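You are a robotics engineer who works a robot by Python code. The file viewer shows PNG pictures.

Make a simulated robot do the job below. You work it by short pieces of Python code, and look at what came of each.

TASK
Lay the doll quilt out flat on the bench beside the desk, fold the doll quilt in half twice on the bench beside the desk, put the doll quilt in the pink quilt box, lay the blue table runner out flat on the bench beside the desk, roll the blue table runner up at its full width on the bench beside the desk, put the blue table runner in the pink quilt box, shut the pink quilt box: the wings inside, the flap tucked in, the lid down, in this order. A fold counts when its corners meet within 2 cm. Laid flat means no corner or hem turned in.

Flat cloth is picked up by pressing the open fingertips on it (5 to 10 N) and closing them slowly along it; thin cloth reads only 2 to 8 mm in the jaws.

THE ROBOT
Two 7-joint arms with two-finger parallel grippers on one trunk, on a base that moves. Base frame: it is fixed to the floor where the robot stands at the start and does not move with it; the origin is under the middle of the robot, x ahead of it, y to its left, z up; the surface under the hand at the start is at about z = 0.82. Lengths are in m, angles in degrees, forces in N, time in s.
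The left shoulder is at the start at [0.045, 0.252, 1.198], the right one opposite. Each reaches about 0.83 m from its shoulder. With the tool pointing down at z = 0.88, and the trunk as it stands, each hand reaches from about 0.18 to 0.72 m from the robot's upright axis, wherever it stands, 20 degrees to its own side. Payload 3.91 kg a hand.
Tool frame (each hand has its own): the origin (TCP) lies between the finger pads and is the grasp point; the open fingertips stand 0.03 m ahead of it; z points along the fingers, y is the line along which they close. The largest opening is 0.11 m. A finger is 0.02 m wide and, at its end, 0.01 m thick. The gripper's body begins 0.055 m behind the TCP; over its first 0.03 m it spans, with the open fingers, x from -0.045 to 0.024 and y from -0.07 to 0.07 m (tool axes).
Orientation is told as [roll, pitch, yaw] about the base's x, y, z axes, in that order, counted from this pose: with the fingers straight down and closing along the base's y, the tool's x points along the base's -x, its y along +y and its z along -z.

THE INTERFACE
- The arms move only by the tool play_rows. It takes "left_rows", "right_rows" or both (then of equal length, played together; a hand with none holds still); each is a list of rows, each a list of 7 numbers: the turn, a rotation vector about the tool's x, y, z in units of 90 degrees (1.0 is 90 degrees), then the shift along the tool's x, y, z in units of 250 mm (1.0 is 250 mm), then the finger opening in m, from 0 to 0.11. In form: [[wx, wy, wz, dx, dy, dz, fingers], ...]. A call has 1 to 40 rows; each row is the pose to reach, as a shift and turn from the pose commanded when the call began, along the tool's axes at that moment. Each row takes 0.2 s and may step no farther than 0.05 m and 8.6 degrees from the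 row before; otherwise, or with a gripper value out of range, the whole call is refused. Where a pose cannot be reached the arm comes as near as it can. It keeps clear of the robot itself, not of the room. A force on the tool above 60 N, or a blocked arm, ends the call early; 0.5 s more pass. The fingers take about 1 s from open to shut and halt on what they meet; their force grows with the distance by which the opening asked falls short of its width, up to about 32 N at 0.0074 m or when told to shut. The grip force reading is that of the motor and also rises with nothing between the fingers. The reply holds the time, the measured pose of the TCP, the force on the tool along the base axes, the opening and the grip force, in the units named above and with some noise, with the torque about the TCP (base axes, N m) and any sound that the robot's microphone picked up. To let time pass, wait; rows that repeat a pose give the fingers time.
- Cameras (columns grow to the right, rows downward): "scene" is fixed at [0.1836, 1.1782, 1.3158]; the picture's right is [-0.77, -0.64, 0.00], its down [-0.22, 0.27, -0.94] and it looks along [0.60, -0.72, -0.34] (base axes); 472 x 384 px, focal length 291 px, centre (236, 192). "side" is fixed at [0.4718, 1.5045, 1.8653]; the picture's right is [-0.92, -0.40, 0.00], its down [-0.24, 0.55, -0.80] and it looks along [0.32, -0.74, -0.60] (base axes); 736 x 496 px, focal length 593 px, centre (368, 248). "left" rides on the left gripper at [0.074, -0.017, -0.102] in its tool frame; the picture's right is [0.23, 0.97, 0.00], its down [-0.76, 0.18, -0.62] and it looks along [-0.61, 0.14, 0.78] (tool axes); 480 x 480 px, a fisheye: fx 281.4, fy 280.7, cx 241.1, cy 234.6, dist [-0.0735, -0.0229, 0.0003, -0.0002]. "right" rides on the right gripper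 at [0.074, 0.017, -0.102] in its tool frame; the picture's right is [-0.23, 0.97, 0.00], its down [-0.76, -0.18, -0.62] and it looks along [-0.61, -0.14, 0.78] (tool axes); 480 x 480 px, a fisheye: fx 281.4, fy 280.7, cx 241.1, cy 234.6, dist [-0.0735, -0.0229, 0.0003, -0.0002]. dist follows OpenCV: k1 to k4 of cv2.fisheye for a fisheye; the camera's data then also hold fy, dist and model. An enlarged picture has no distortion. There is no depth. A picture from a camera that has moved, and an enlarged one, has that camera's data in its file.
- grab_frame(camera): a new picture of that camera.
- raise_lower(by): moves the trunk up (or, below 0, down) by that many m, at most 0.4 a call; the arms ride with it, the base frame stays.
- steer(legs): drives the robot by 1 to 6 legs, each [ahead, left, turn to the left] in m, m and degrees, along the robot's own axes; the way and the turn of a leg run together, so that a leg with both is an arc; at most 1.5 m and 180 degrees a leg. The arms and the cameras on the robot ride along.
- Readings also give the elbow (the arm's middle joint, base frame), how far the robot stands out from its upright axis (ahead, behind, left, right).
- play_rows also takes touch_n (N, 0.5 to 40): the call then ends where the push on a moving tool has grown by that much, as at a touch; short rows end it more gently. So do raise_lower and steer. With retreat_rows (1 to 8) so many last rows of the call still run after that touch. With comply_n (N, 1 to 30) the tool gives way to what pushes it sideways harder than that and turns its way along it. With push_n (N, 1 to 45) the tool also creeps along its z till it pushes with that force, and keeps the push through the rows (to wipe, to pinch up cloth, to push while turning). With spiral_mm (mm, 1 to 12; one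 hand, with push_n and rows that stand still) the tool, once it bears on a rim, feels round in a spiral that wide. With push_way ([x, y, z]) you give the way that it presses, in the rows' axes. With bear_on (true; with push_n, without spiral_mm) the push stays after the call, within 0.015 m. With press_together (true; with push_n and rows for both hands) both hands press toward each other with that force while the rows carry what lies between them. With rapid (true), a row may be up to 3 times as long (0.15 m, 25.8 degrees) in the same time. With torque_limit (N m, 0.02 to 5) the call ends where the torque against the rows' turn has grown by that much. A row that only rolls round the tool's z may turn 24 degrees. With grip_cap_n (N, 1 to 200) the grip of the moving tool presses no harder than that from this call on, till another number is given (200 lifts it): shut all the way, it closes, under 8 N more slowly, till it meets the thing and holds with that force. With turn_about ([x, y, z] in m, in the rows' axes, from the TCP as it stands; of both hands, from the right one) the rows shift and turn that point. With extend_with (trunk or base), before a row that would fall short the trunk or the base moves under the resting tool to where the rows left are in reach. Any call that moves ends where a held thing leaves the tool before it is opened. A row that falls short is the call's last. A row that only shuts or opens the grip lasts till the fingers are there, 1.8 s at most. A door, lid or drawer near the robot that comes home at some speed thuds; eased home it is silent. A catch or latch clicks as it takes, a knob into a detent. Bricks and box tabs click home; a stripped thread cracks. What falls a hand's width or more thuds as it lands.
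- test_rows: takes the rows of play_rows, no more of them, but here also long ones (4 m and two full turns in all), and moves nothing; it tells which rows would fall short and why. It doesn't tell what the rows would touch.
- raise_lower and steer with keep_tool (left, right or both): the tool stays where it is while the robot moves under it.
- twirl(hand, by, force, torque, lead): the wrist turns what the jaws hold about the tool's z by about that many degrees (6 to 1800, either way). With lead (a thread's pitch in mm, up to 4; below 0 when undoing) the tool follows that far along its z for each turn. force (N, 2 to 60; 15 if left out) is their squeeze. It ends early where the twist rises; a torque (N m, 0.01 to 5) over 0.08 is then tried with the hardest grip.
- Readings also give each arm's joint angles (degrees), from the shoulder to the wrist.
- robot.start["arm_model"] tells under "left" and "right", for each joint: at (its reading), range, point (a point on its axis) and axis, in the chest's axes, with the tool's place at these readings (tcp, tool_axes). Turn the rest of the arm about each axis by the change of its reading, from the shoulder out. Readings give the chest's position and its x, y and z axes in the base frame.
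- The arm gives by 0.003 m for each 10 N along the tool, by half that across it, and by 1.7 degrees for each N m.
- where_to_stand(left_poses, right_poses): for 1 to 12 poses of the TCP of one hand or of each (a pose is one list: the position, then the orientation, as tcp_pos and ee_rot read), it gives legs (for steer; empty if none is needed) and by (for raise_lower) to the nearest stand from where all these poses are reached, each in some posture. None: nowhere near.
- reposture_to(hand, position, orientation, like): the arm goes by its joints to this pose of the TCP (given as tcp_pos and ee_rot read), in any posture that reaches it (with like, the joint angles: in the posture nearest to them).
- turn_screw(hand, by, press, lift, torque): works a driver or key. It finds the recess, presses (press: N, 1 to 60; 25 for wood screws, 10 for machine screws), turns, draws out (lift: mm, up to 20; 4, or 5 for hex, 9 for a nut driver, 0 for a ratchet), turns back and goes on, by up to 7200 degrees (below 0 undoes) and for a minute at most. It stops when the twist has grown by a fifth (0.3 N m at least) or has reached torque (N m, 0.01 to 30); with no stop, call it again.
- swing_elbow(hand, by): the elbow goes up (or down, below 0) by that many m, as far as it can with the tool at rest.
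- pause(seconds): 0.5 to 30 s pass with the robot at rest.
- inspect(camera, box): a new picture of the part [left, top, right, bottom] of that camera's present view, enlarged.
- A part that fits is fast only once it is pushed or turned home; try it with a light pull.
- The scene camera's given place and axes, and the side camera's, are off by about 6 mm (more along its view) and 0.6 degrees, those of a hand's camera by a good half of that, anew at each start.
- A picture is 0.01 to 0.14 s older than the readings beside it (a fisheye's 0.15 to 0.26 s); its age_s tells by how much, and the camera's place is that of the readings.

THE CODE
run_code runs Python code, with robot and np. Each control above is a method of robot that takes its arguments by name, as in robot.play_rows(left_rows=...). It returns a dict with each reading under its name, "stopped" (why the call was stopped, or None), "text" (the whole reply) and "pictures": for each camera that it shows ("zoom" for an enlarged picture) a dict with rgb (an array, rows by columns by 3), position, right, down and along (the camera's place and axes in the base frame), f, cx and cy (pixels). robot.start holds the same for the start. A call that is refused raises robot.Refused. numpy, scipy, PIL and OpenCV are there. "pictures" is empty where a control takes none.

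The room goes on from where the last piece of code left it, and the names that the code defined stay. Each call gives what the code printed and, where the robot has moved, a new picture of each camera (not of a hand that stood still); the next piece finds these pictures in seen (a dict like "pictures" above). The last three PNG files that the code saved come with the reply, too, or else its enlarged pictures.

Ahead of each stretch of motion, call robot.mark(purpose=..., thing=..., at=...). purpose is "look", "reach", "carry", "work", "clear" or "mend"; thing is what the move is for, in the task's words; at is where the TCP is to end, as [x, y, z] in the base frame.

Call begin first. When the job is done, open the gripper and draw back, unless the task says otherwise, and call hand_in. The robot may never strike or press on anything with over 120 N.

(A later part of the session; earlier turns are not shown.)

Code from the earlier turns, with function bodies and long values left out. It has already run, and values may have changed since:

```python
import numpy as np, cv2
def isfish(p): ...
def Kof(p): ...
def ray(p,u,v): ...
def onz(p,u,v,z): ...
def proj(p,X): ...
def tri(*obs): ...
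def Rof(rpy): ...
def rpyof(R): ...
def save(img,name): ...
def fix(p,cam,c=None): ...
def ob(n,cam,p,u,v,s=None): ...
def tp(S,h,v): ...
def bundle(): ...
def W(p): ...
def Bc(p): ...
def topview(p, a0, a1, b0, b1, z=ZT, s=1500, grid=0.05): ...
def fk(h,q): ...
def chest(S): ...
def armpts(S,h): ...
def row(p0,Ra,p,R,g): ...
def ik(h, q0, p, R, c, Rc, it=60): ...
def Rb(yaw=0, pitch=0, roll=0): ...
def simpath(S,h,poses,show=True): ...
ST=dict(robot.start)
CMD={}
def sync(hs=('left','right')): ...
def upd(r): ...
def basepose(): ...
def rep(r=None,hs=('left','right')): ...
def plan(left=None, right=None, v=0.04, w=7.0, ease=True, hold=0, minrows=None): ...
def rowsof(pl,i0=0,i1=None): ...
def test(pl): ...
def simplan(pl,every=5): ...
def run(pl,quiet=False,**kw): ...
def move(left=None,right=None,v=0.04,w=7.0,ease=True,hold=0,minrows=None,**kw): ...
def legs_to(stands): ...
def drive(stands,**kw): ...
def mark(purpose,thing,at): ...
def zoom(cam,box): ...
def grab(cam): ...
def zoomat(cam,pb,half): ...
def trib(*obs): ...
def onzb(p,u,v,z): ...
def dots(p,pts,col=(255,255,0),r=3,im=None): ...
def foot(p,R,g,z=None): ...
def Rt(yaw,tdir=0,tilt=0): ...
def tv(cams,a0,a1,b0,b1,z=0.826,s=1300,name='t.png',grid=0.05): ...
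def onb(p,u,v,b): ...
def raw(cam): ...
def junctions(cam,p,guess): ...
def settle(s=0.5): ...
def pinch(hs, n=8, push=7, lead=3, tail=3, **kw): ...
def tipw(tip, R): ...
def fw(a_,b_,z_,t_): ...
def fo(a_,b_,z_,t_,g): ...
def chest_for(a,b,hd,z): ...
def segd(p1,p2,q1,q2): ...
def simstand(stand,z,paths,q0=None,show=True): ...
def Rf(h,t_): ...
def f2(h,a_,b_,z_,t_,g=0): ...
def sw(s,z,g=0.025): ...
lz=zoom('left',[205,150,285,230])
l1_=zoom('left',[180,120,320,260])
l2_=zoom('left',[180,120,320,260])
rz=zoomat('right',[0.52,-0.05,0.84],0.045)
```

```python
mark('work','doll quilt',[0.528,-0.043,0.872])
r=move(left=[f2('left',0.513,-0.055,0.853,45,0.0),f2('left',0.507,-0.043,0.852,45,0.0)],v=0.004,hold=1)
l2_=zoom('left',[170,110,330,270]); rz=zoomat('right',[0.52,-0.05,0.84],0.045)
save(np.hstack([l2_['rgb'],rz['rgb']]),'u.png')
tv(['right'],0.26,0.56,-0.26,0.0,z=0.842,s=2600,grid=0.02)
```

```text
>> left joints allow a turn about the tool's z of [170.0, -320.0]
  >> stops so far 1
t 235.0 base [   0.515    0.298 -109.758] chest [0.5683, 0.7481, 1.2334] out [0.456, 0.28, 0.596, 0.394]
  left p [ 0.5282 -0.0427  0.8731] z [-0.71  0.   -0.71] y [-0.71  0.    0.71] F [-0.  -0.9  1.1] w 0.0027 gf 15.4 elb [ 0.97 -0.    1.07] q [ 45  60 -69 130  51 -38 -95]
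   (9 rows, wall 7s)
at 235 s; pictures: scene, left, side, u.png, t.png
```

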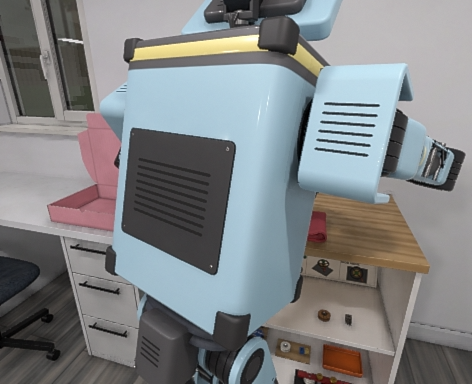

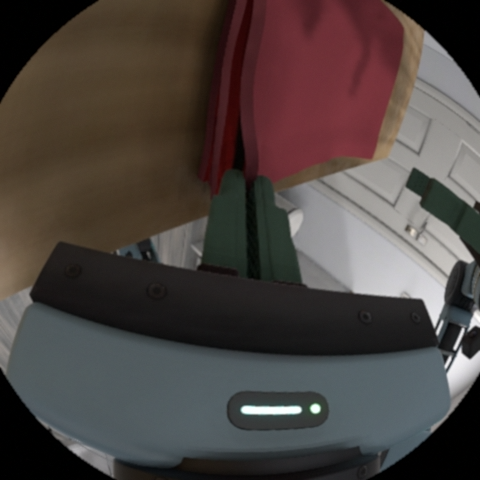

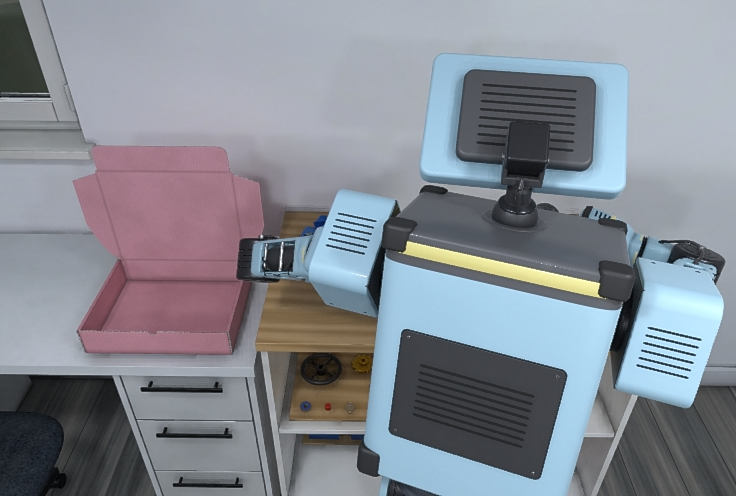

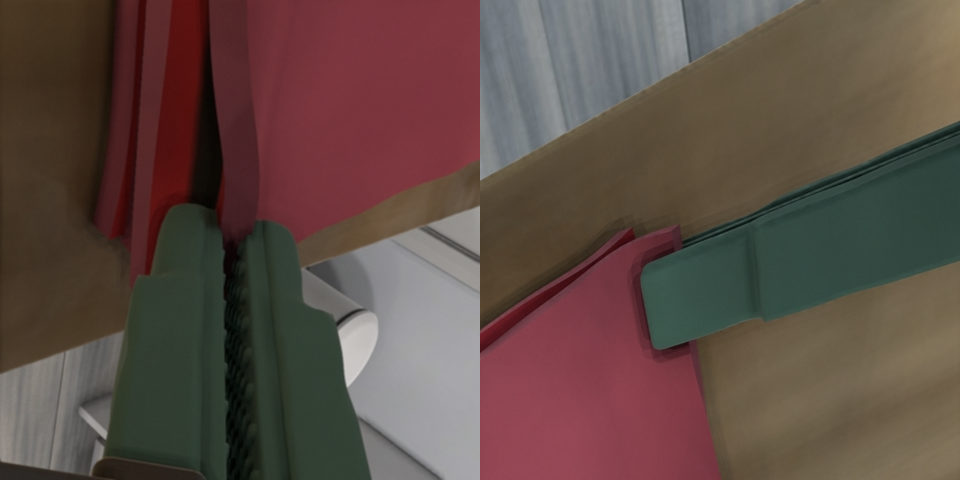

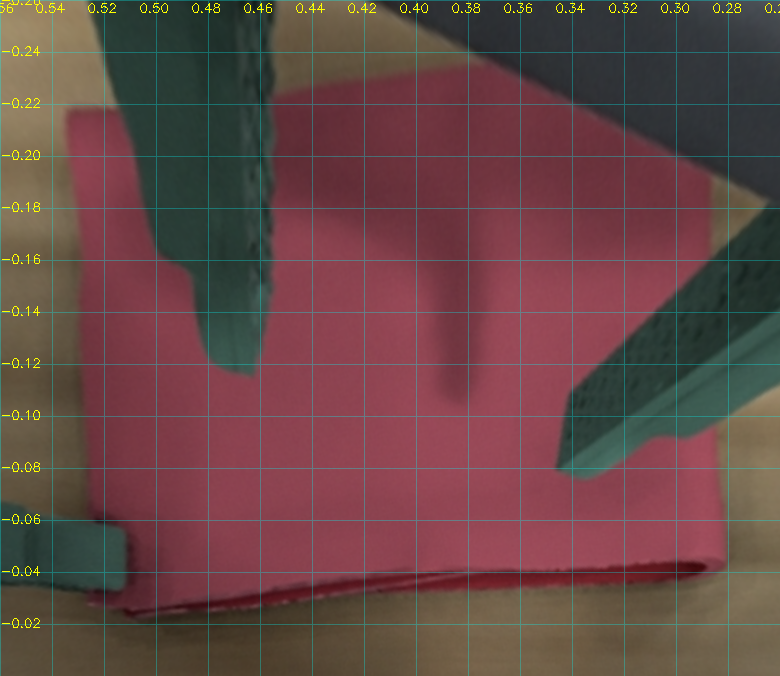

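```python
mark('clear','doll quilt',[0.58,-0.06,0.93])
r=move(left=[f2('left',0.510,-0.043,0.850,45,0.016),f2('left',0.54,-0.043,0.852,45,0.02),([0.57,-0.07,0.93],Rf('left',30),0.05)],v=[0.003,0.01,0.025],minrows=[3,1,1],hold=2)
lz=zoomat('left',[0.515,-0.035,0.835],0.04); rz=zoomat('right',[0.515,-0.035,0.835],0.035)
save(np.hstack([lz['rgb'],rz['rgb']]),'u.png')
tv(['left','right'],0.26,0.56,-0.26,0.0,z=0.842,s=2400,grid=0.02)
```

```text
>> left joints allow a turn about the tool's z of [80.0, -300.0]
  >> stops so far 1
t 242.6 base [   0.515    0.298 -109.758] chest [0.5683, 0.7482, 1.2334] out [0.455, 0.28, 0.609, 0.394]
  left p [ 0.5706 -0.0708  0.9297] z [-0.5   0.   -0.87] y [-0.87 -0.    0.5 ] F [0.6 0.1 0.1] w 0.0502 gf 0.0 elb [ 0.97 -0.03  1.11] q [ 57  64 -66 135  64 -59 -94]
   (13 rows, wall 19s)
at 243 s; pictures: scene, left, side, u.png, t.png
```

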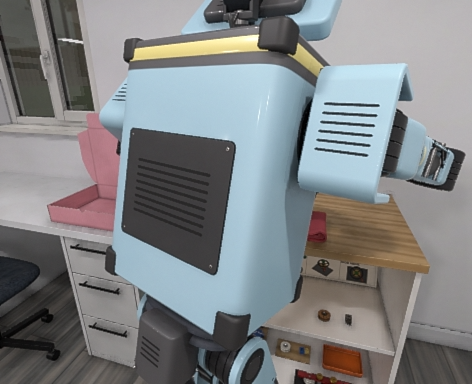

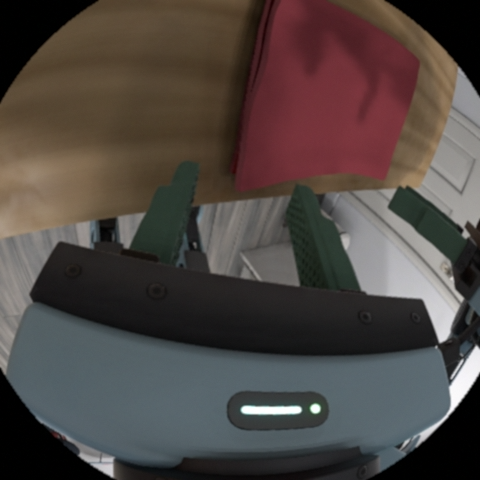

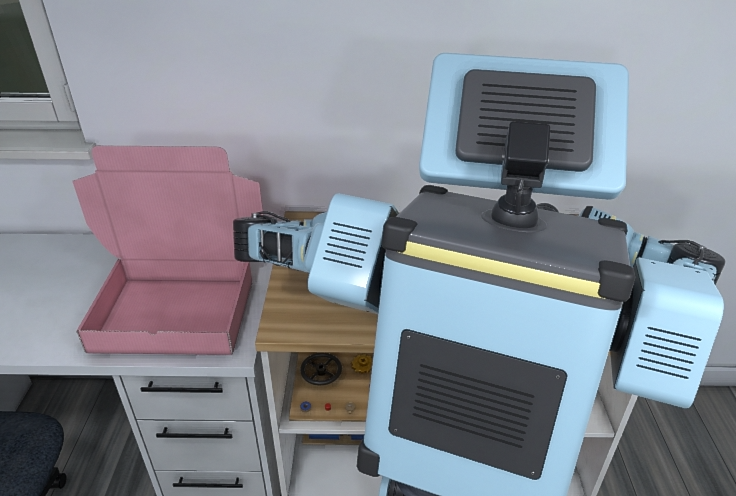

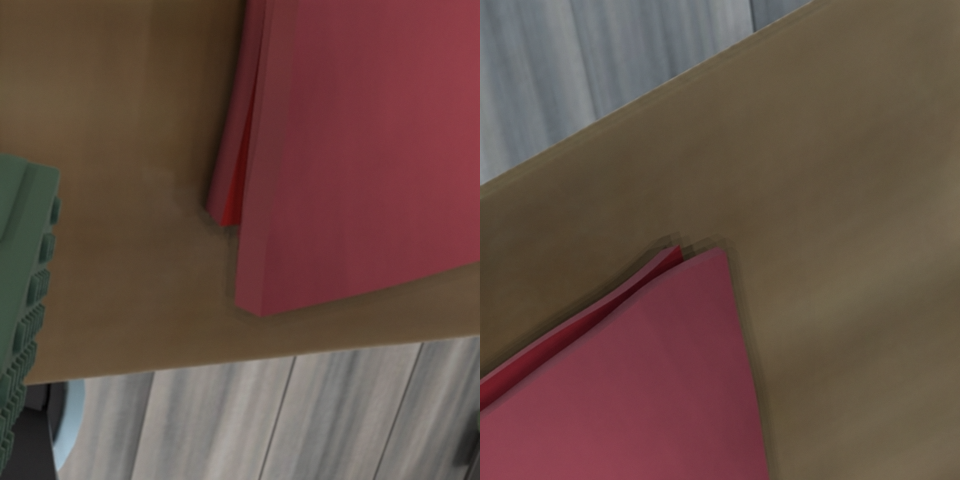

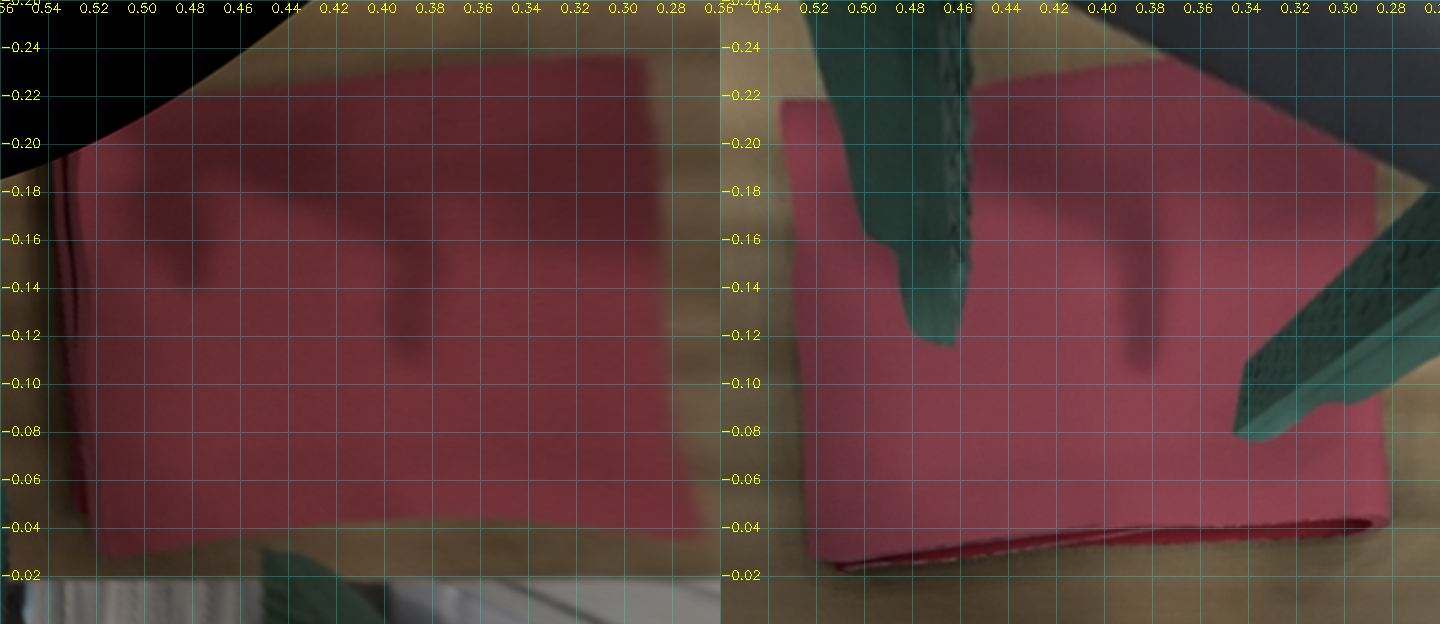

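```python
print('A',trib((lz,261,317),(rz,244,250)),'C',onzb(rz,201,247,0.838),'E',onzb(lz,222,226,0.826))
B1=zoom('side',[65,245,265,365]); B2=zoom('side',[60,135,275,280]); B3=zoom('scene',[40,160,125,240]); B4=zoom('scene',[65,105,145,185])
save(cv2.resize(B1['rgb'],None,fx=1.8,fy=1.8,interpolation=cv2.INTER_CUBIC),'t.png'); save(cv2.resize(B2['rgb'],None,fx=1.8,fy=1.8,interpolation=cv2.INTER_CUBIC),'u.png'); save(np.hstack([B3['rgb'],B4['rgb']]),'v.png')
```

```text
A (array([ 0.5184, -0.0292,  0.8482]), array([1.8, 1.8])) C [ 0.5152 -0.0242  0.838 ] E [ 0.5147 -0.0358  0.826 ]
at 243 s; pictures: t.png, u.png, v.png
```

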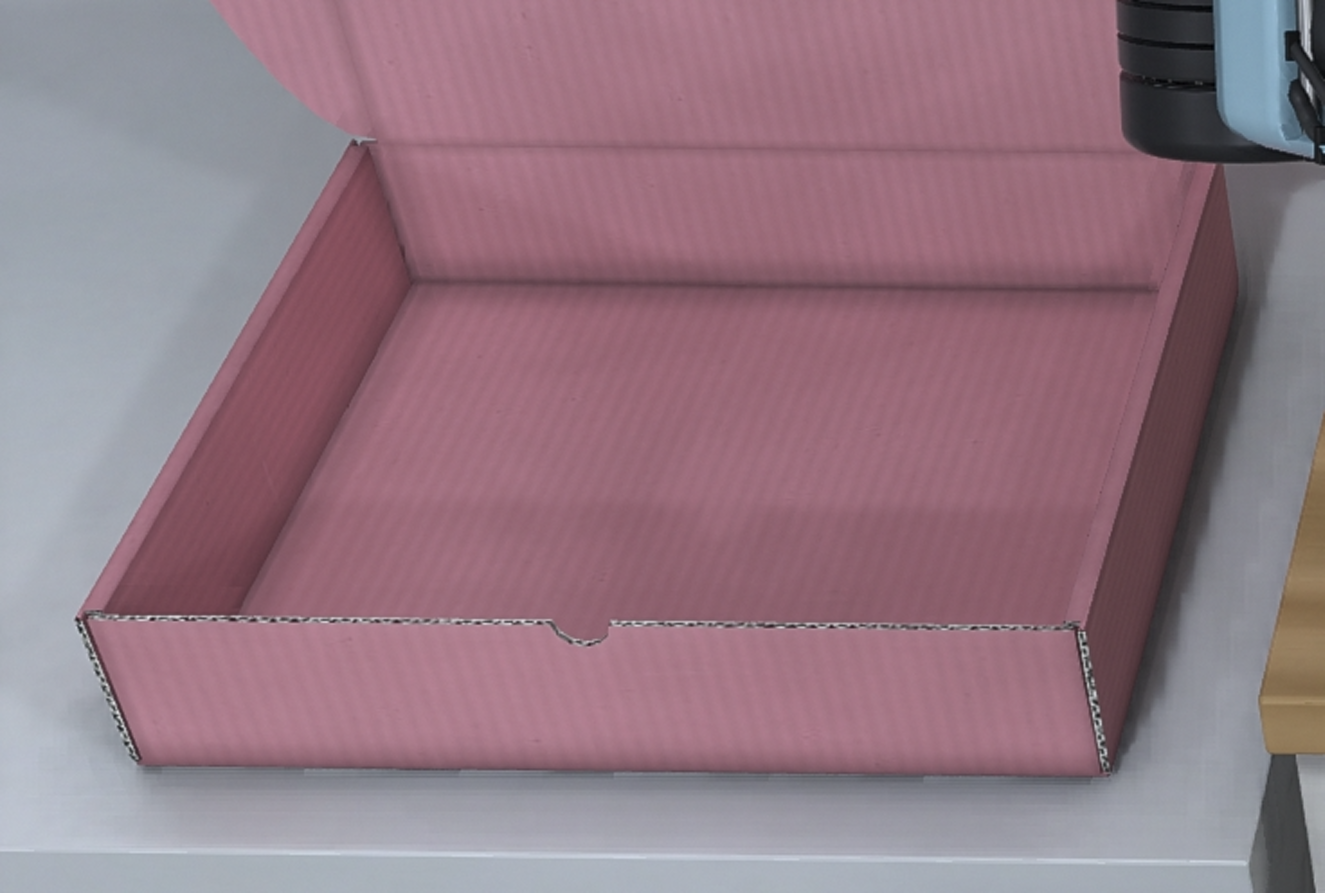

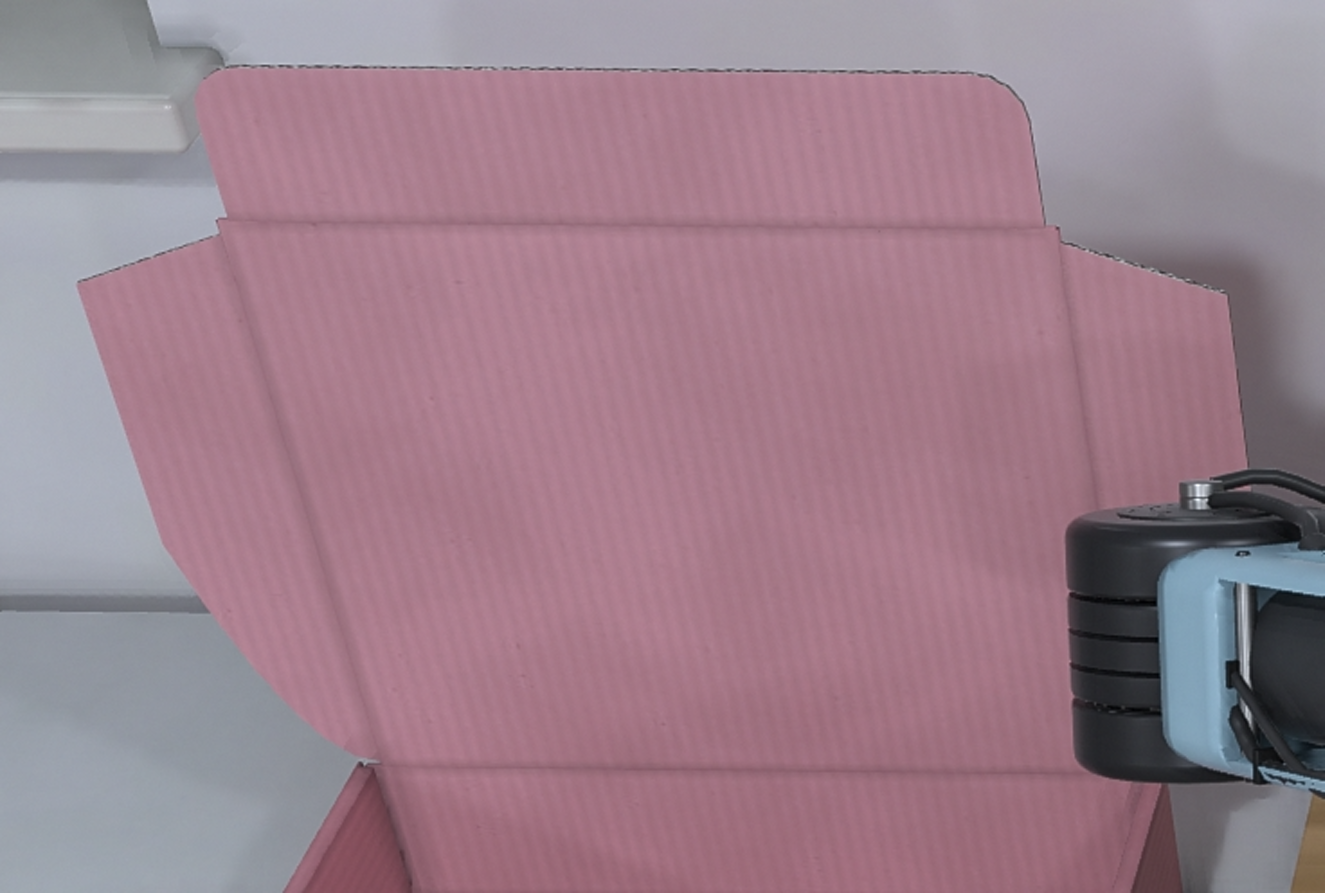

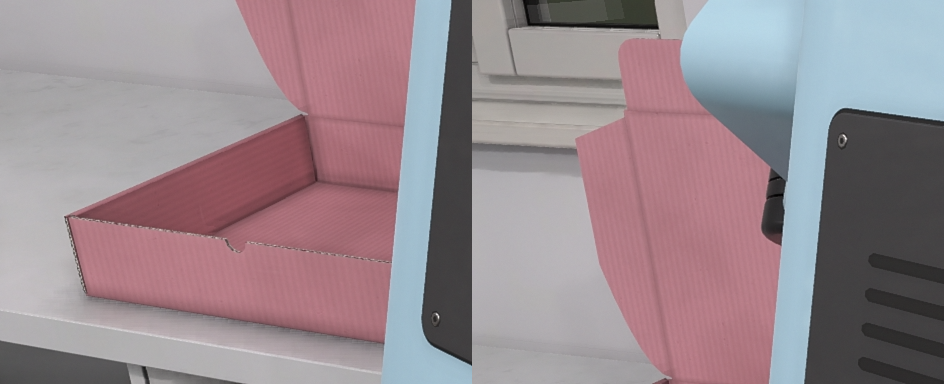

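```python
k=1.8
print('FL top',trib((B1,77/k,619/k),(B3,65,217)),'FL bot',trib((B1,138/k,764/k),(B3,85,295)))
print('BL top',trib((B1,358/k,142/k),(B3,304,114)),'BL floor',trib((B1,412/k,281/k),(B3,316,181)))
print('notch',trib((B1,551/k,622/k),(B3,225,238)),trib((B1,610/k,622/k),(B3,247,242)))
print('lid TL',trib((B2,218/k,219/k),(B4,623-472,110)),'wing tip',trib((B2,78/k,282/k),(B4,576-472,139)),'wing mid',trib((B2,162/k,543/k),(B4,600-472,264)),'flap TL',trib((B2,228/k,67/k),(B4,631-472,39)))
for n,uv,z in [('FR top',(1086,628),0.824),('FR bot',(1110,775),0.745),('BR bot',(1238,290),0.745),('FL top',(77,619),0.824),('BL top',(358,142),0.824),('inner FR',(1068,622),0.824),('inner FL',(104,612),0.824),('desk front',(100,851),0.745),('desk front R',(1248,862),0.745)]: print(n,onzb(B1,uv[0]/k,uv[1]/k,z))
```

```text
FL top (array([ 1.4489, -0.0333,  0.8222]), array([0.3, 0.3])) FL bot (array([ 1.4474, -0.0326,  0.7448]), array([0.6, 0.6]))
BL top (array([ 1.4464, -0.3296,  0.8221]), array([0.6, 0.6])) BL floor (array([ 1.4389, -0.323 ,  0.7477]), array([0.7, 0.7]))
notch (array([ 1.2698, -0.0327,  0.824 ]), array([0.2, 0.2])) (array([ 1.2487, -0.0349,  0.822 ]), array([0.3, 0.3]))
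lid TL (array([ 1.4361, -0.3259,  1.1127]), array([0.7, 0.7])) wing tip (array([ 1.5061, -0.3289,  1.08  ]), array([0.6, 0.6])) wing mid (array([ 1.5067, -0.3283,  0.9465]), array([0., 0.])) flap TL (array([ 1.4141, -0.3291,  1.1824]), array([0.1, 0.1]))
FR top [ 1.0688 -0.0328  0.824 ]
FR bot [ 1.0702 -0.0329  0.745 ]
BR bot [ 1.0704 -0.3267  0.745 ]
FL top [ 1.4477 -0.0319  0.824 ]
BL top [ 1.4451 -0.3263  0.824 ]
inner FR [ 1.0762 -0.0359  0.824 ]
inner FL [ 1.4391 -0.0357  0.824 ]
desk front [1.444  0.0115 0.745 ]
desk front R [1.0095 0.0107 0.745 ]
at 243 s; pictures: none, as the robot has not moved
```

```python
mark('work','doll quilt',[0.40,-0.02,0.866])
r=move(right=[([0.40,-0.083,0.895],Rt(-90),0.11),([0.40,-0.083,0.873],Rt(-90),0.11)],v=[0.025,0.012],quiet=True)
r=move(right=[([0.40,-0.083,0.870],None,0.11),([0.40,-0.018,0.870],Rt(-92.5),0.11)],v=0.009,minrows=[4,1],push_n=4)
tv(['left','right'],0.24,0.56,-0.2,0.08,z=0.842,s=2300,grid=0.02)
```

```text
>> right joints allow a turn about the tool's z of [300.0, -70.0]
  >> stops so far 1
t 247.6 base [   0.515    0.298 -109.758] chest [0.5683, 0.7482, 1.2334] out [0.415, 0.28, 0.609, 0.357]
  right p [ 0.4031 -0.0205  0.8663] z [-0.   -0.01 -1.  ] y [ 1.   -0.04 -0.  ] F [-0.4 -2.4  4.7] w 0.11 gf 0.1 elb [0.12 0.09 1.11] q [  84   14  -99  105 -114   83 -102]
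   (14 rows, wall 12s)
at 248 s; pictures: scene, right, side, t.png
```

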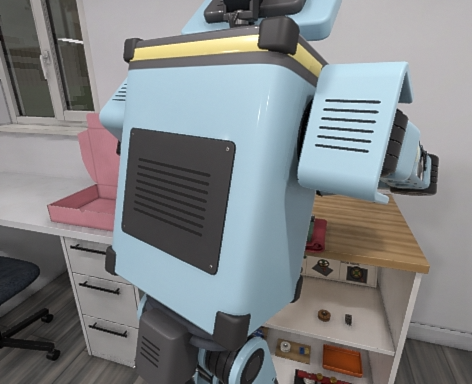

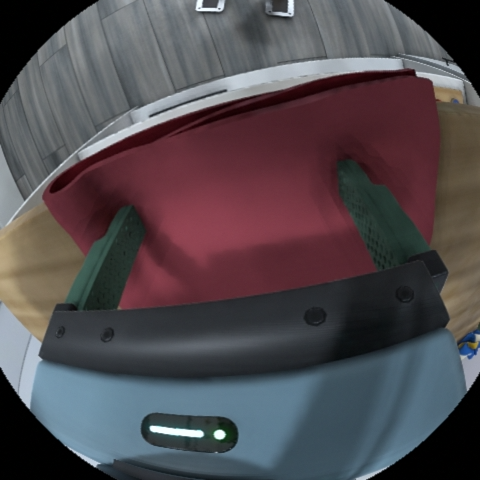

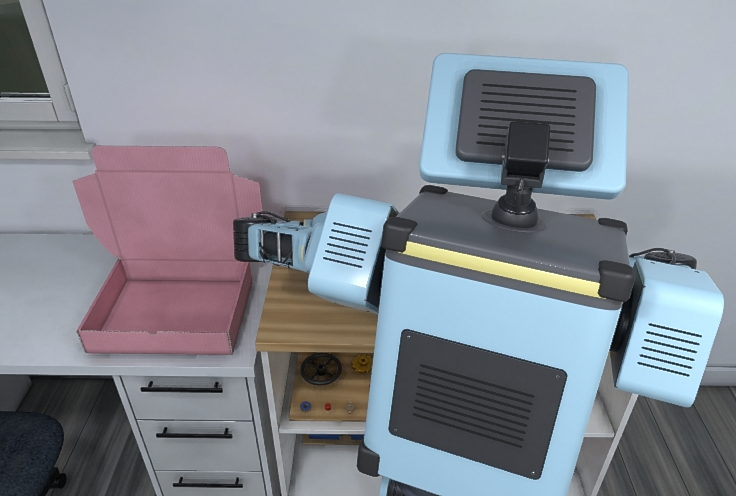

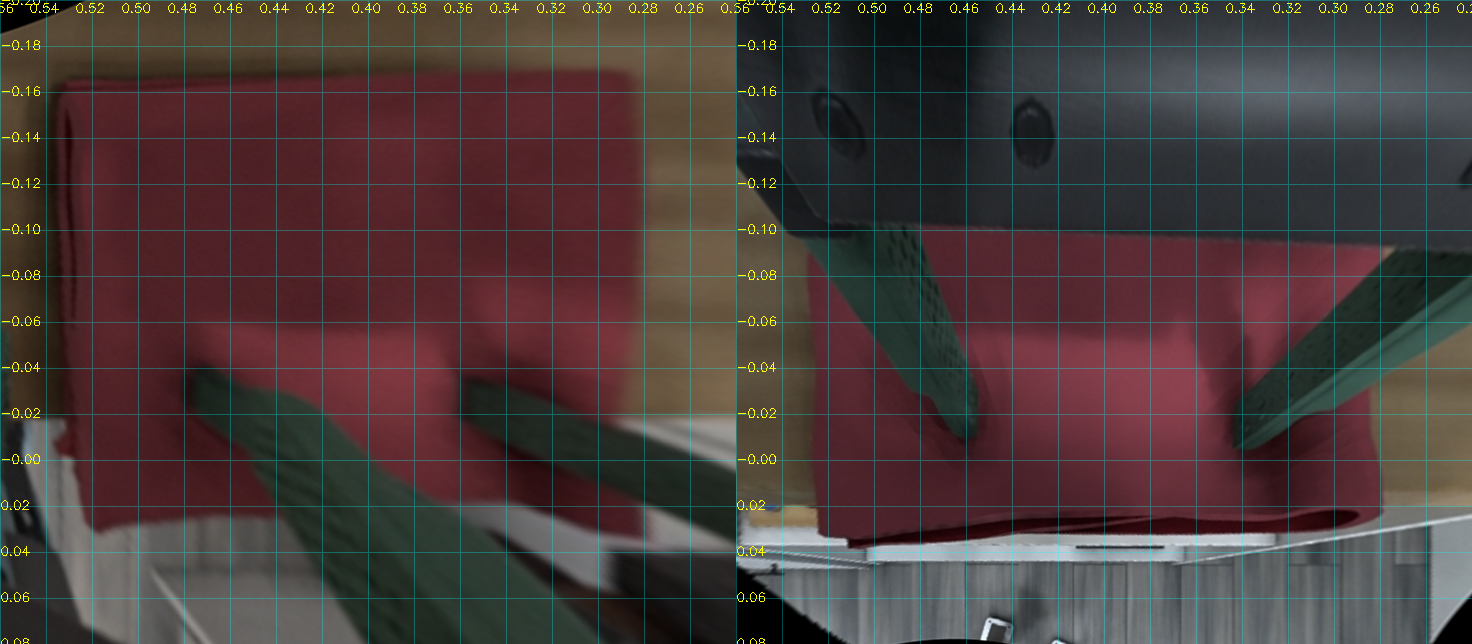

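```python
RG=Rt(-180,-90,35)
def g3(a_,b_,z_,g,R=None):
    R=RG if R is None else R
    return (tipw([a_,b_,z_],R),R,g)
simstand((0.42,0.44,-90),1.233,{'left':[g3(0.495,0.03,0.87,0)[:2],g3(0.495,-0.02,0.824,0)[:2],g3(0.495,0.0,1.06,0)[:2]],'right':[g3(0.305,0.03,0.87,0)[:2],g3(0.305,-0.02,0.824,0)[:2],g3(0.305,0.0,1.06,0)[:2]]})
simstand((1.28,0.32,-90),1.233,{'left':[g3(1.355,-0.14,1.06,0)[:2],g3(1.355,-0.24,1.0,0)[:2],g3(1.355,-0.145,0.8,0)[:2]],'right':[g3(1.165,-0.14,1.06,0)[:2],g3(1.165,-0.24,1.0,0)[:2],g3(1.165,-0.145,0.8,0)[:2]]})
```

```text
left [0.495 0.047 0.895] q [  47   24  -67  123    7 -100  -20] err 0.000 0.0 elb [0.78 0.23 0.97] wr [0.5  0.16 1.05]
  left [ 0.495 -0.003  0.849] q [ 48  23 -66 110   7 -88 -22] err 0.000 0.0 elb [0.78 0.23 0.97] wr [0.5  0.11 1.  ]
  left [0.495 0.017 1.085] q [  82   23  -65  128   43 -115   -9] err 0.000 0.0 elb [0.78 0.12 1.11] wr [0.5  0.13 1.24]
  right [0.305 0.047 0.895] q [  63   35  -82  127 -163   93   -5] err 0.000 0.0 elb [-0.    0.19  1.04] wr [0.31 0.16 1.05]
  right [ 0.305 -0.003  0.849] q [  63   33  -84  113 -163   82   -8] err 0.000 0.0 elb [0.01 0.19 1.03] wr [0.31 0.11 1.  ]
  right [0.305 0.017 1.085] q [  83   31  -65  132 -133  111   -9] err 0.000 0.0 elb [0.02 0.13 1.13] wr [0.31 0.13 1.24]
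  arm gaps [np.float64(0.19), np.float64(0.19), np.float64(0.19)]
  left [ 1.355 -0.123  1.085] q [  78   21  -61  124   39 -115  -15] err 0.000 0.0 elb [ 1.63 -0.    1.1 ] wr [ 1.36 -0.01  1.24]
  left [ 1.355 -0.223  1.025] q [ 77  21 -64 103  34 -96 -25] err 0.000 0.0 elb [1.63 0.   1.09] wr [ 1.36 -0.11  1.18]
  left [ 1.355 -0.128  0.825] q [ 56  25 -78 106  11 -82 -13] err 0.000 0.0 elb [1.65 0.08 1.  ] wr [ 1.36 -0.02  0.98]
  right [ 1.165 -0.123  1.085] q [  89   33  -71  128 -130  104   -8] err 0.000 0.0 elb [0.87 0.01 1.16] wr [ 1.17 -0.01  1.24]
  right [ 1.165 -0.223  1.025] q [  86   31  -75  107 -137   88  -19] err 0.000 0.0 elb [0.88 0.   1.14] wr [ 1.17 -0.11  1.18]
  right [ 1.165 -0.128  0.825] q [  65   33  -89  109 -163   77   -5] err 0.000 0.0 elb [0.87 0.06 1.04] wr [ 1.17 -0.02  0.98]
  arm gaps [np.float64(0.19), np.float64(0.19), np.float64(0.19)]
at 248 s; pictures: none, as the robot has not moved
```

```python
RGl=Rt(-180,-90,35); RGr=Rt(0,-90,35)
mark('reach','doll quilt',[0.305,0.0,0.85])
r=move(right=[([0.40,-0.02,0.90],None,0.11),([0.385,-0.05,0.99],Rt(-95),0.10)],left=[([0.565,-0.08,0.95],Rt(-260,180,24),0.07),([0.56,-0.11,0.99],Rt(-215,-110,15),0.10)],v=0.03,w=8,quiet=True)
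r=drive([(0.42,0.44,-90)])
c_,Rc_=chest(ST); pT=W(tipw([0.305,0.03,0.93],RGr))
q,e,er,pts=ik('right',[55,24,-67,123,15,-100,-15],pT,RGr,c_,Rc_); print(q.round(0),e,er,Bc(pts[3]))
```

```text
legs [[-0.1243, -0.1183, 19.76]]
  >> stops so far 1
t 252.2 base [  0.424   0.443 -90.358] chest [0.4292, 0.8424, 1.2332] out [0.436, 0.28, 0.547, 0.363]
  left p [0.6023 0.0692 0.9909] z [-0.   -0.26 -0.97] y [-0.26 -0.93  0.25] F [ 0.4  0.8 -0.1] w 0.0998 gf 0.1 elb [0.89 0.2  1.1 ] q [  70   46  -63  134   58 -103  -28]
  right p [0.4143 0.0695 0.9874] z [-0.01  0.   -1.  ] y [ 0.97  0.25 -0.01] F [-1.1  0.2  0.2] w 0.0999 gf 0.0 elb [0.11 0.09 1.17] q [  95   15  -88  108  -99   92 -103]
   wall 2s
[  56.   31.  -65.  132.   19. -105.  -18.] 3.327988336697332e-07 0.000166590210776327 [0.0178 0.209  1.0102]
at 252 s; pictures: scene, right, left, side
```

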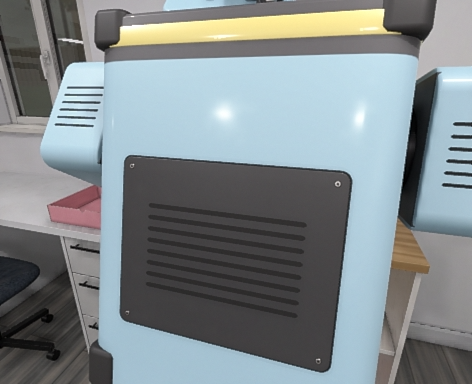

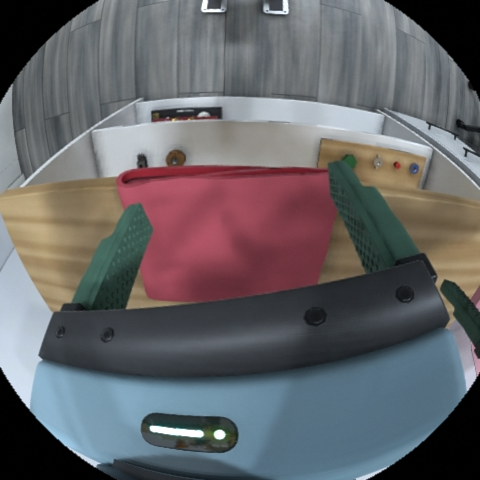

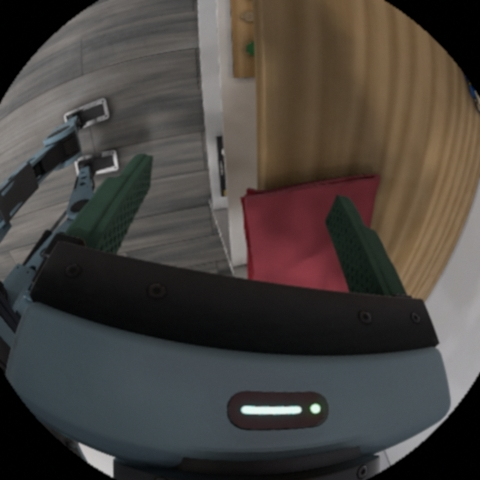

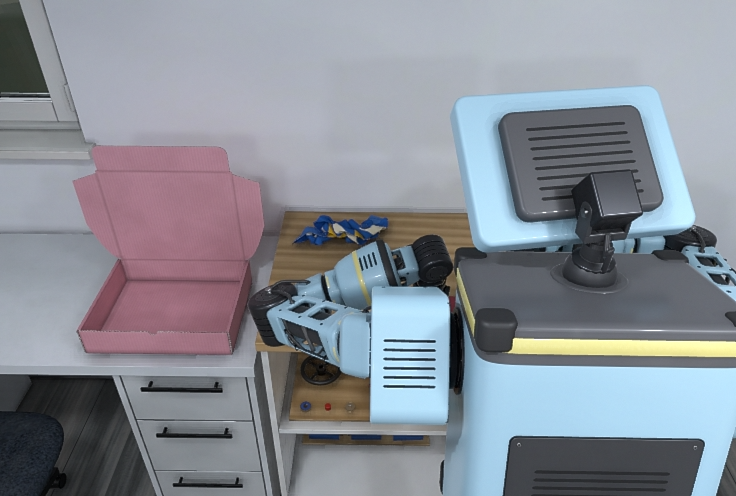

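```python
rv0=zoom('right',[100,140,360,320]); lv0=zoom('left',[220,150,320,250])
def repost(h,p,R,like):
    r=robot.reposture_to(hand=h,position=[float(x) for x in W(p)],orientation=[float(x) for x in rpyof(R)],like=[float(x) for x in like]); upd(r); sync([h]); rep(r,[h]); return r
try:
    r=repost('right',tipw([0.305,0.03,0.93],RGr),RGr,q)
    pl=plan(left=[g3(0.497,0.03,0.885,0.10,RGl)],right=[g3(0.305,0.03,0.885,0.10,RGr)],v=0.03)
    if test(pl): r=run(pl)
except robot.Refused as ex: print('refused',ex)
lz=zoom('left',[140,90,360,310]); rz=zoom('right',[120,90,340,310]); save(np.hstack([lz['rgb'],rz['rgb']]),'u.png'); save(np.hstack([lv0['rgb'],rv0['rgb']]),'t.png')
```

```text
>> stops so far 1
t 257.8 base [  0.424   0.443 -90.358] chest [0.4294, 0.8424, 1.2333] out [0.461, 0.28, 0.547, 0.473]
  right p [0.3035 0.0471 0.9553] z [-0.   -0.58 -0.82] y [-0.    0.82 -0.58] F [ 0.4 -0.2  0.4] w 0.0999 gf 0.1 elb [0.02 0.21 1.01] q [  54   31  -64  133   18 -105  -19]
7 rows: every row is in reach
  >> left joints allow a turn about the tool's z of [230.0, -170.0]
  >> right joints allow a turn about the tool's z of [150.0, -220.0]
  >> stops so far 1
t 259.7 base [  0.424   0.443 -90.358] chest [0.4296, 0.842, 1.2327] out [0.461, 0.28, 0.447, 0.478]
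  left p [0.4964 0.0493 0.9087] z [-0.   -0.57 -0.82] y [-0.   -0.82  0.57] F [0.2 0.4 0.7] w 0.0998 gf 0.0 elb [0.8  0.18 1.02] q [  61   28  -78  125   16 -100   -8]
  right p [0.306  0.0475 0.9103] z [ 0.   -0.57 -0.82] y [-0.    0.82 -0.57] F [-0.1  0.   0.8] w 0.0999 gf 0.0 elb [0.01 0.23 1.  ] q [ 52  32 -68 128  13 -98 -17]
   (7 rows, wall 2s)
at 260 s; pictures: scene, right, left, side, u.png, t.png
```

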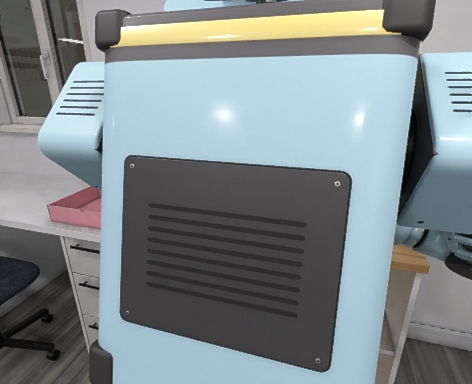

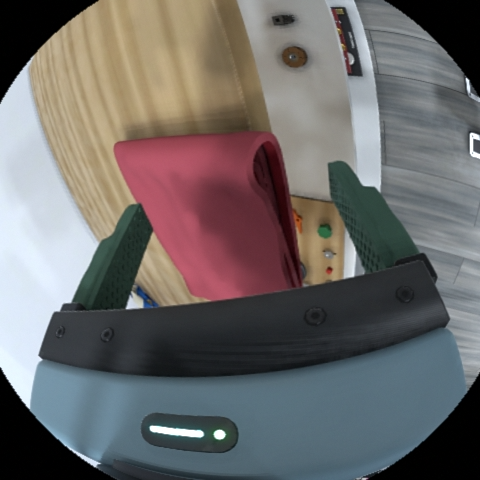

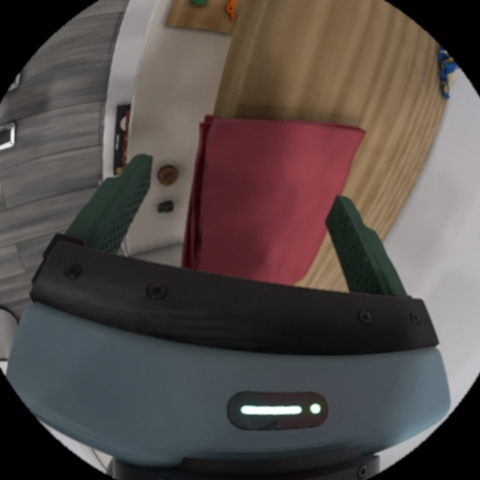

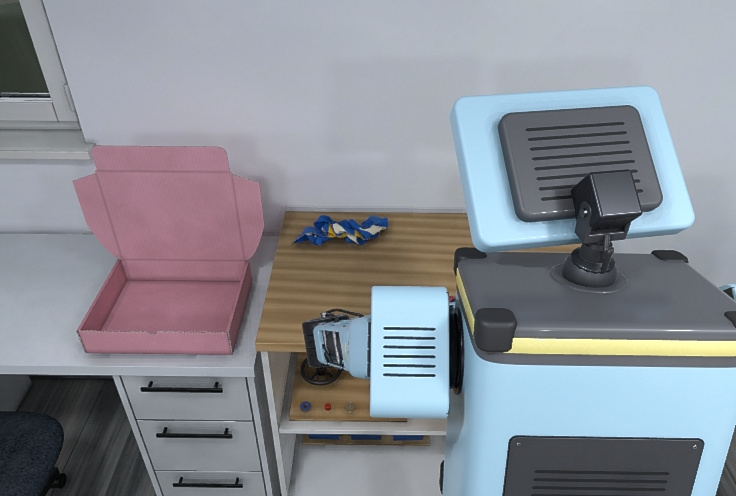

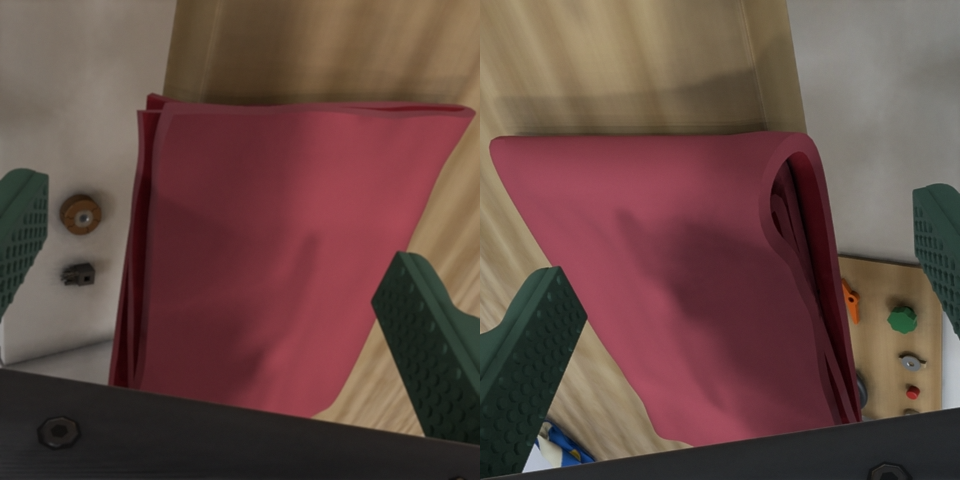

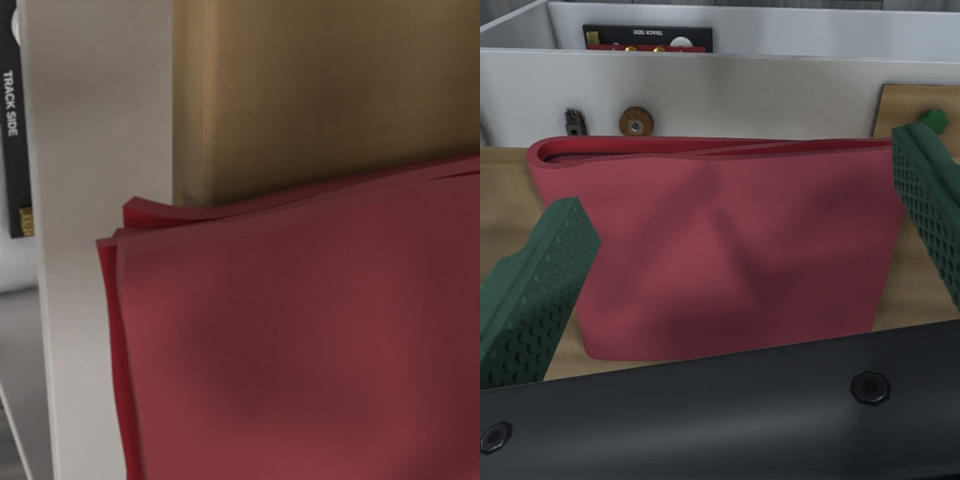

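```python
print('E',trib((lz,147,96),(lv0,123,205)),'C',trib((lz,137,111),(lv0,96,241)),'A',trib((lz,160,113),(lv0,118,250)))
print('loop outer',trib((rz,300,134),(rv0,48,155)),'loop top',trib((rz,280,200),(rv0,85,168)),'bottom',trib((rz,345,170),(rv0,85,138)))
```

```text
E (array([0.5152, 0.0242, 0.8132]), array([1.3, 1.3])) C (array([0.5142, 0.035 , 0.8264]), array([1.4, 1.4])) A (array([0.5173, 0.0321, 0.8367]), array([1.5, 1.5]))
loop outer (array([0.2871, 0.0222, 0.8463]), array([0.9, 0.9])) loop top (array([0.3088, 0.0145, 0.8517]), array([1.2, 1.2])) bottom (array([0.306 , 0.028 , 0.8322]), array([1.6, 1.6]))
at 260 s; pictures: none, as the robot has not moved
```

```python
aL,aR=0.496,0.312
pl=plan(left=[g3(aL,0.005,0.835,0.11,RGl),g3(aL,-0.008,0.8236,0.11,RGl),g3(aL,-0.031,0.8236,0.11,RGl)],right=[g3(aR,0.005,0.848,0.11,RGr),g3(aR,-0.008,0.8366,0.11,RGr),g3(aR,-0.031,0.8366,0.11,RGr)],v=[0.018,0.01,0.008])
r=run(pl,quiet=True)
lz=zoom('left',[100,90,380,370]); rz=zoom('right',[100,90,380,370])
pl=plan(left=[g3(aL,-0.013,0.832,0.068,RGl),g3(aL,-0.001,0.835,0.024,RGl),g3(aL,-0.001,0.838,0.0,RGl)],right=[g3(aR,-0.014,0.838,0.068,RGr),g3(aR,-0.004,0.838,0.024,RGr),g3(aR,-0.004,0.841,0.0,RGr)],minrows=[4,4,2],ease=False)
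r=run(pl)
lz2=zoom('left',[140,90,360,310]); rz2=zoom('right',[120,90,340,310]); save(np.vstack([np.hstack([lz['rgb'],rz['rgb']]),np.hstack([lz2['rgb'],rz2['rgb']])]),'u.png')
```

```text
>> left joints allow a turn about the tool's z of [220.0, -180.0]
  >> right joints allow a turn about the tool's z of [160.0, -220.0]
  >> stops so far 1
t 264.5 base [  0.424   0.443 -90.358] chest [0.4294, 0.8423, 1.2332] out [0.459, 0.28, 0.443, 0.465]
  left p [0.4962 0.0187 0.8621] z [-0.   -0.57 -0.82] y [ 0.   -0.82  0.57] F [ 0.7 -1.2  1.8] w 0.0097 gf 31.7 elb [0.8  0.19 1.01] q [ 59  27 -80 115  14 -89  -9]
  right p [0.3138 0.0136 0.8643] z [ 0.   -0.57 -0.82] y [-0.    0.82 -0.57] F [0.2 0.  1.2] w 0.0118 gf 31.8 elb [0.03 0.23 0.99] q [ 50  30 -69 117  12 -89 -19]
   (10 rows, wall 9s)
at 265 s; pictures: scene, right, left, side, u.png
```

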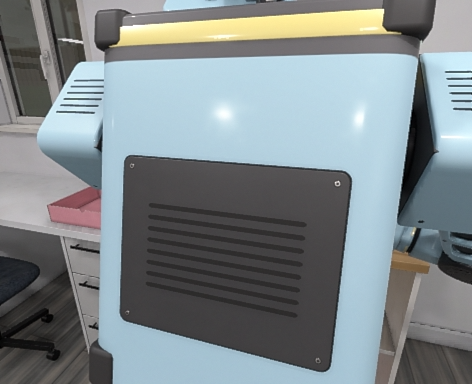

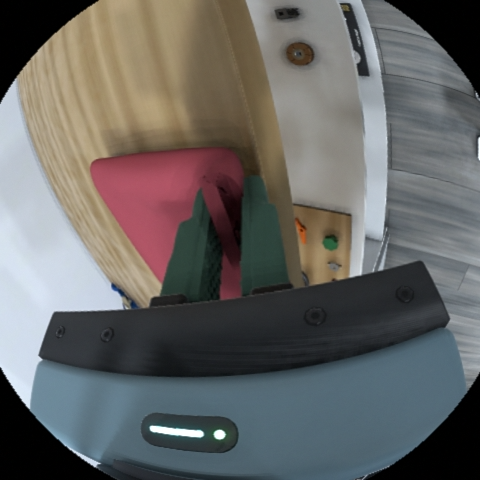

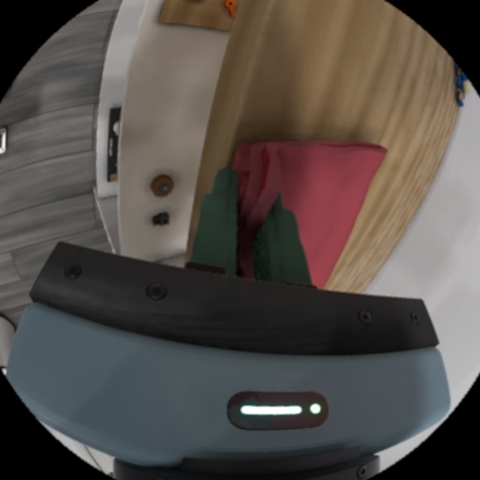

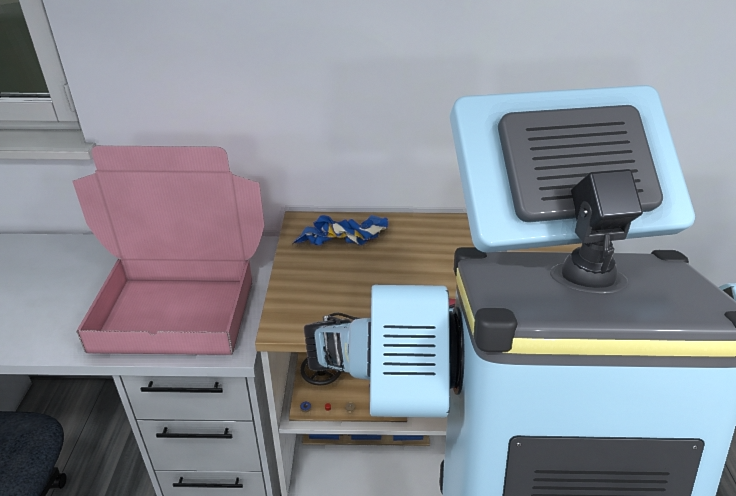

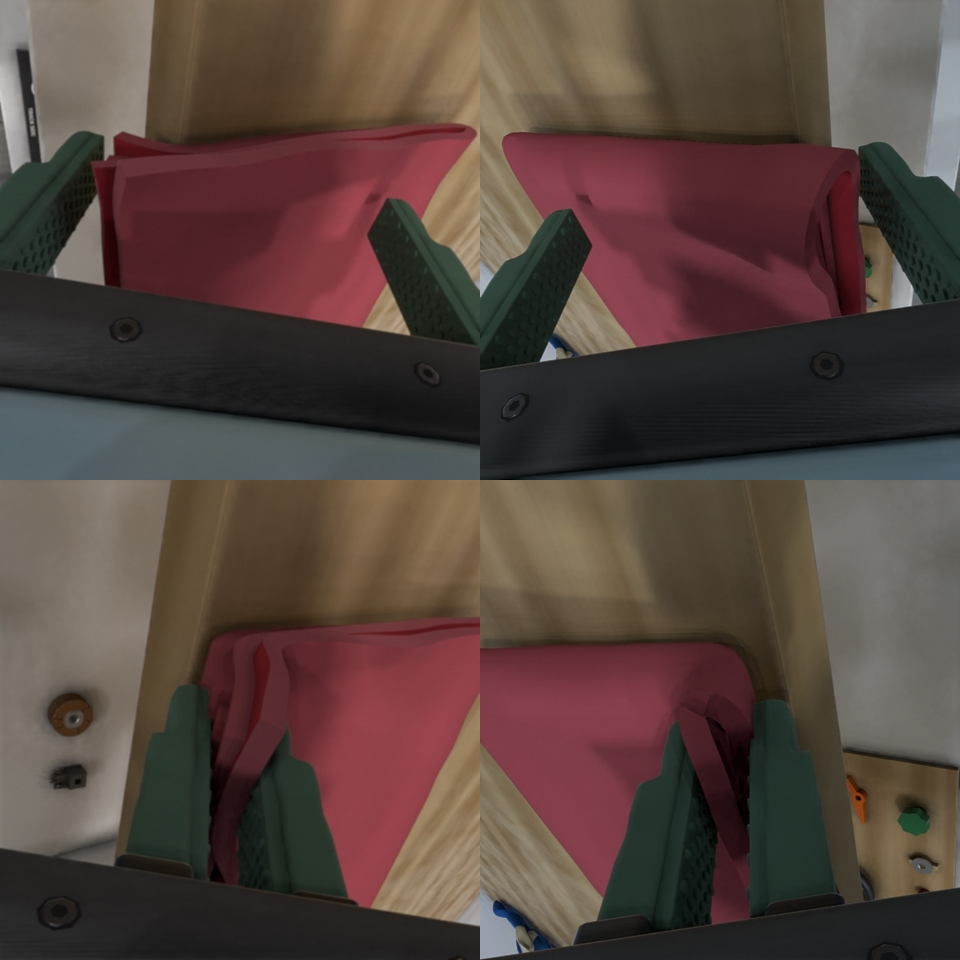

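```python
mark('carry','doll quilt',[1.35,-0.125,0.82])
pl=plan(left=[g3(aL,-0.008,0.87,0.0,RGl),g3(aL,-0.075,1.045,0.0,RGl)],right=[g3(aR,-0.011,0.873,0.0,RGr),g3(aR,-0.078,1.048,0.0,RGr)],v=0.022)
if test(pl): r=run(pl,quiet=True)
sd=grab('side'); print('chair',onzb(sd,62,430,0.48),onzb(sd,55,480,0.05))
r=drive([(0.424+1.258-0.403,0.35,-90)])
```

```text
13 rows: every row is in reach
chair [1.5718 0.0072 0.48  ] [ 1.7755 -0.1086  0.05  ]
legs [[0.0902, 0.8558, 0.36]]
  >> stops so far 1
t 275.5 base [  1.286   0.348 -89.958] chest [1.2619, 1.0956, 1.2334] out [0.533, 0.28, 0.427, 0.438]
  left p [ 1.3629 -0.1497  1.0685] z [-0.   -0.57 -0.82] y [ 0.01 -0.82  0.57] F [-0.1  0.5  0. ] w 0.0096 gf 31.8 elb [1.64 0.03 1.11] q [  80   23  -63  114   38 -105  -20]
  right p [ 1.1791 -0.153   1.0711] z [ 0.   -0.57 -0.82] y [-0.    0.82 -0.57] F [0.4 1.2 0. ] w 0.0117 gf 32.4 elb [0.92 0.04 1.08] q [  74   24  -55  116   35 -108  -27]
   wall 22s
at 276 s; pictures: scene, right, left, side
```

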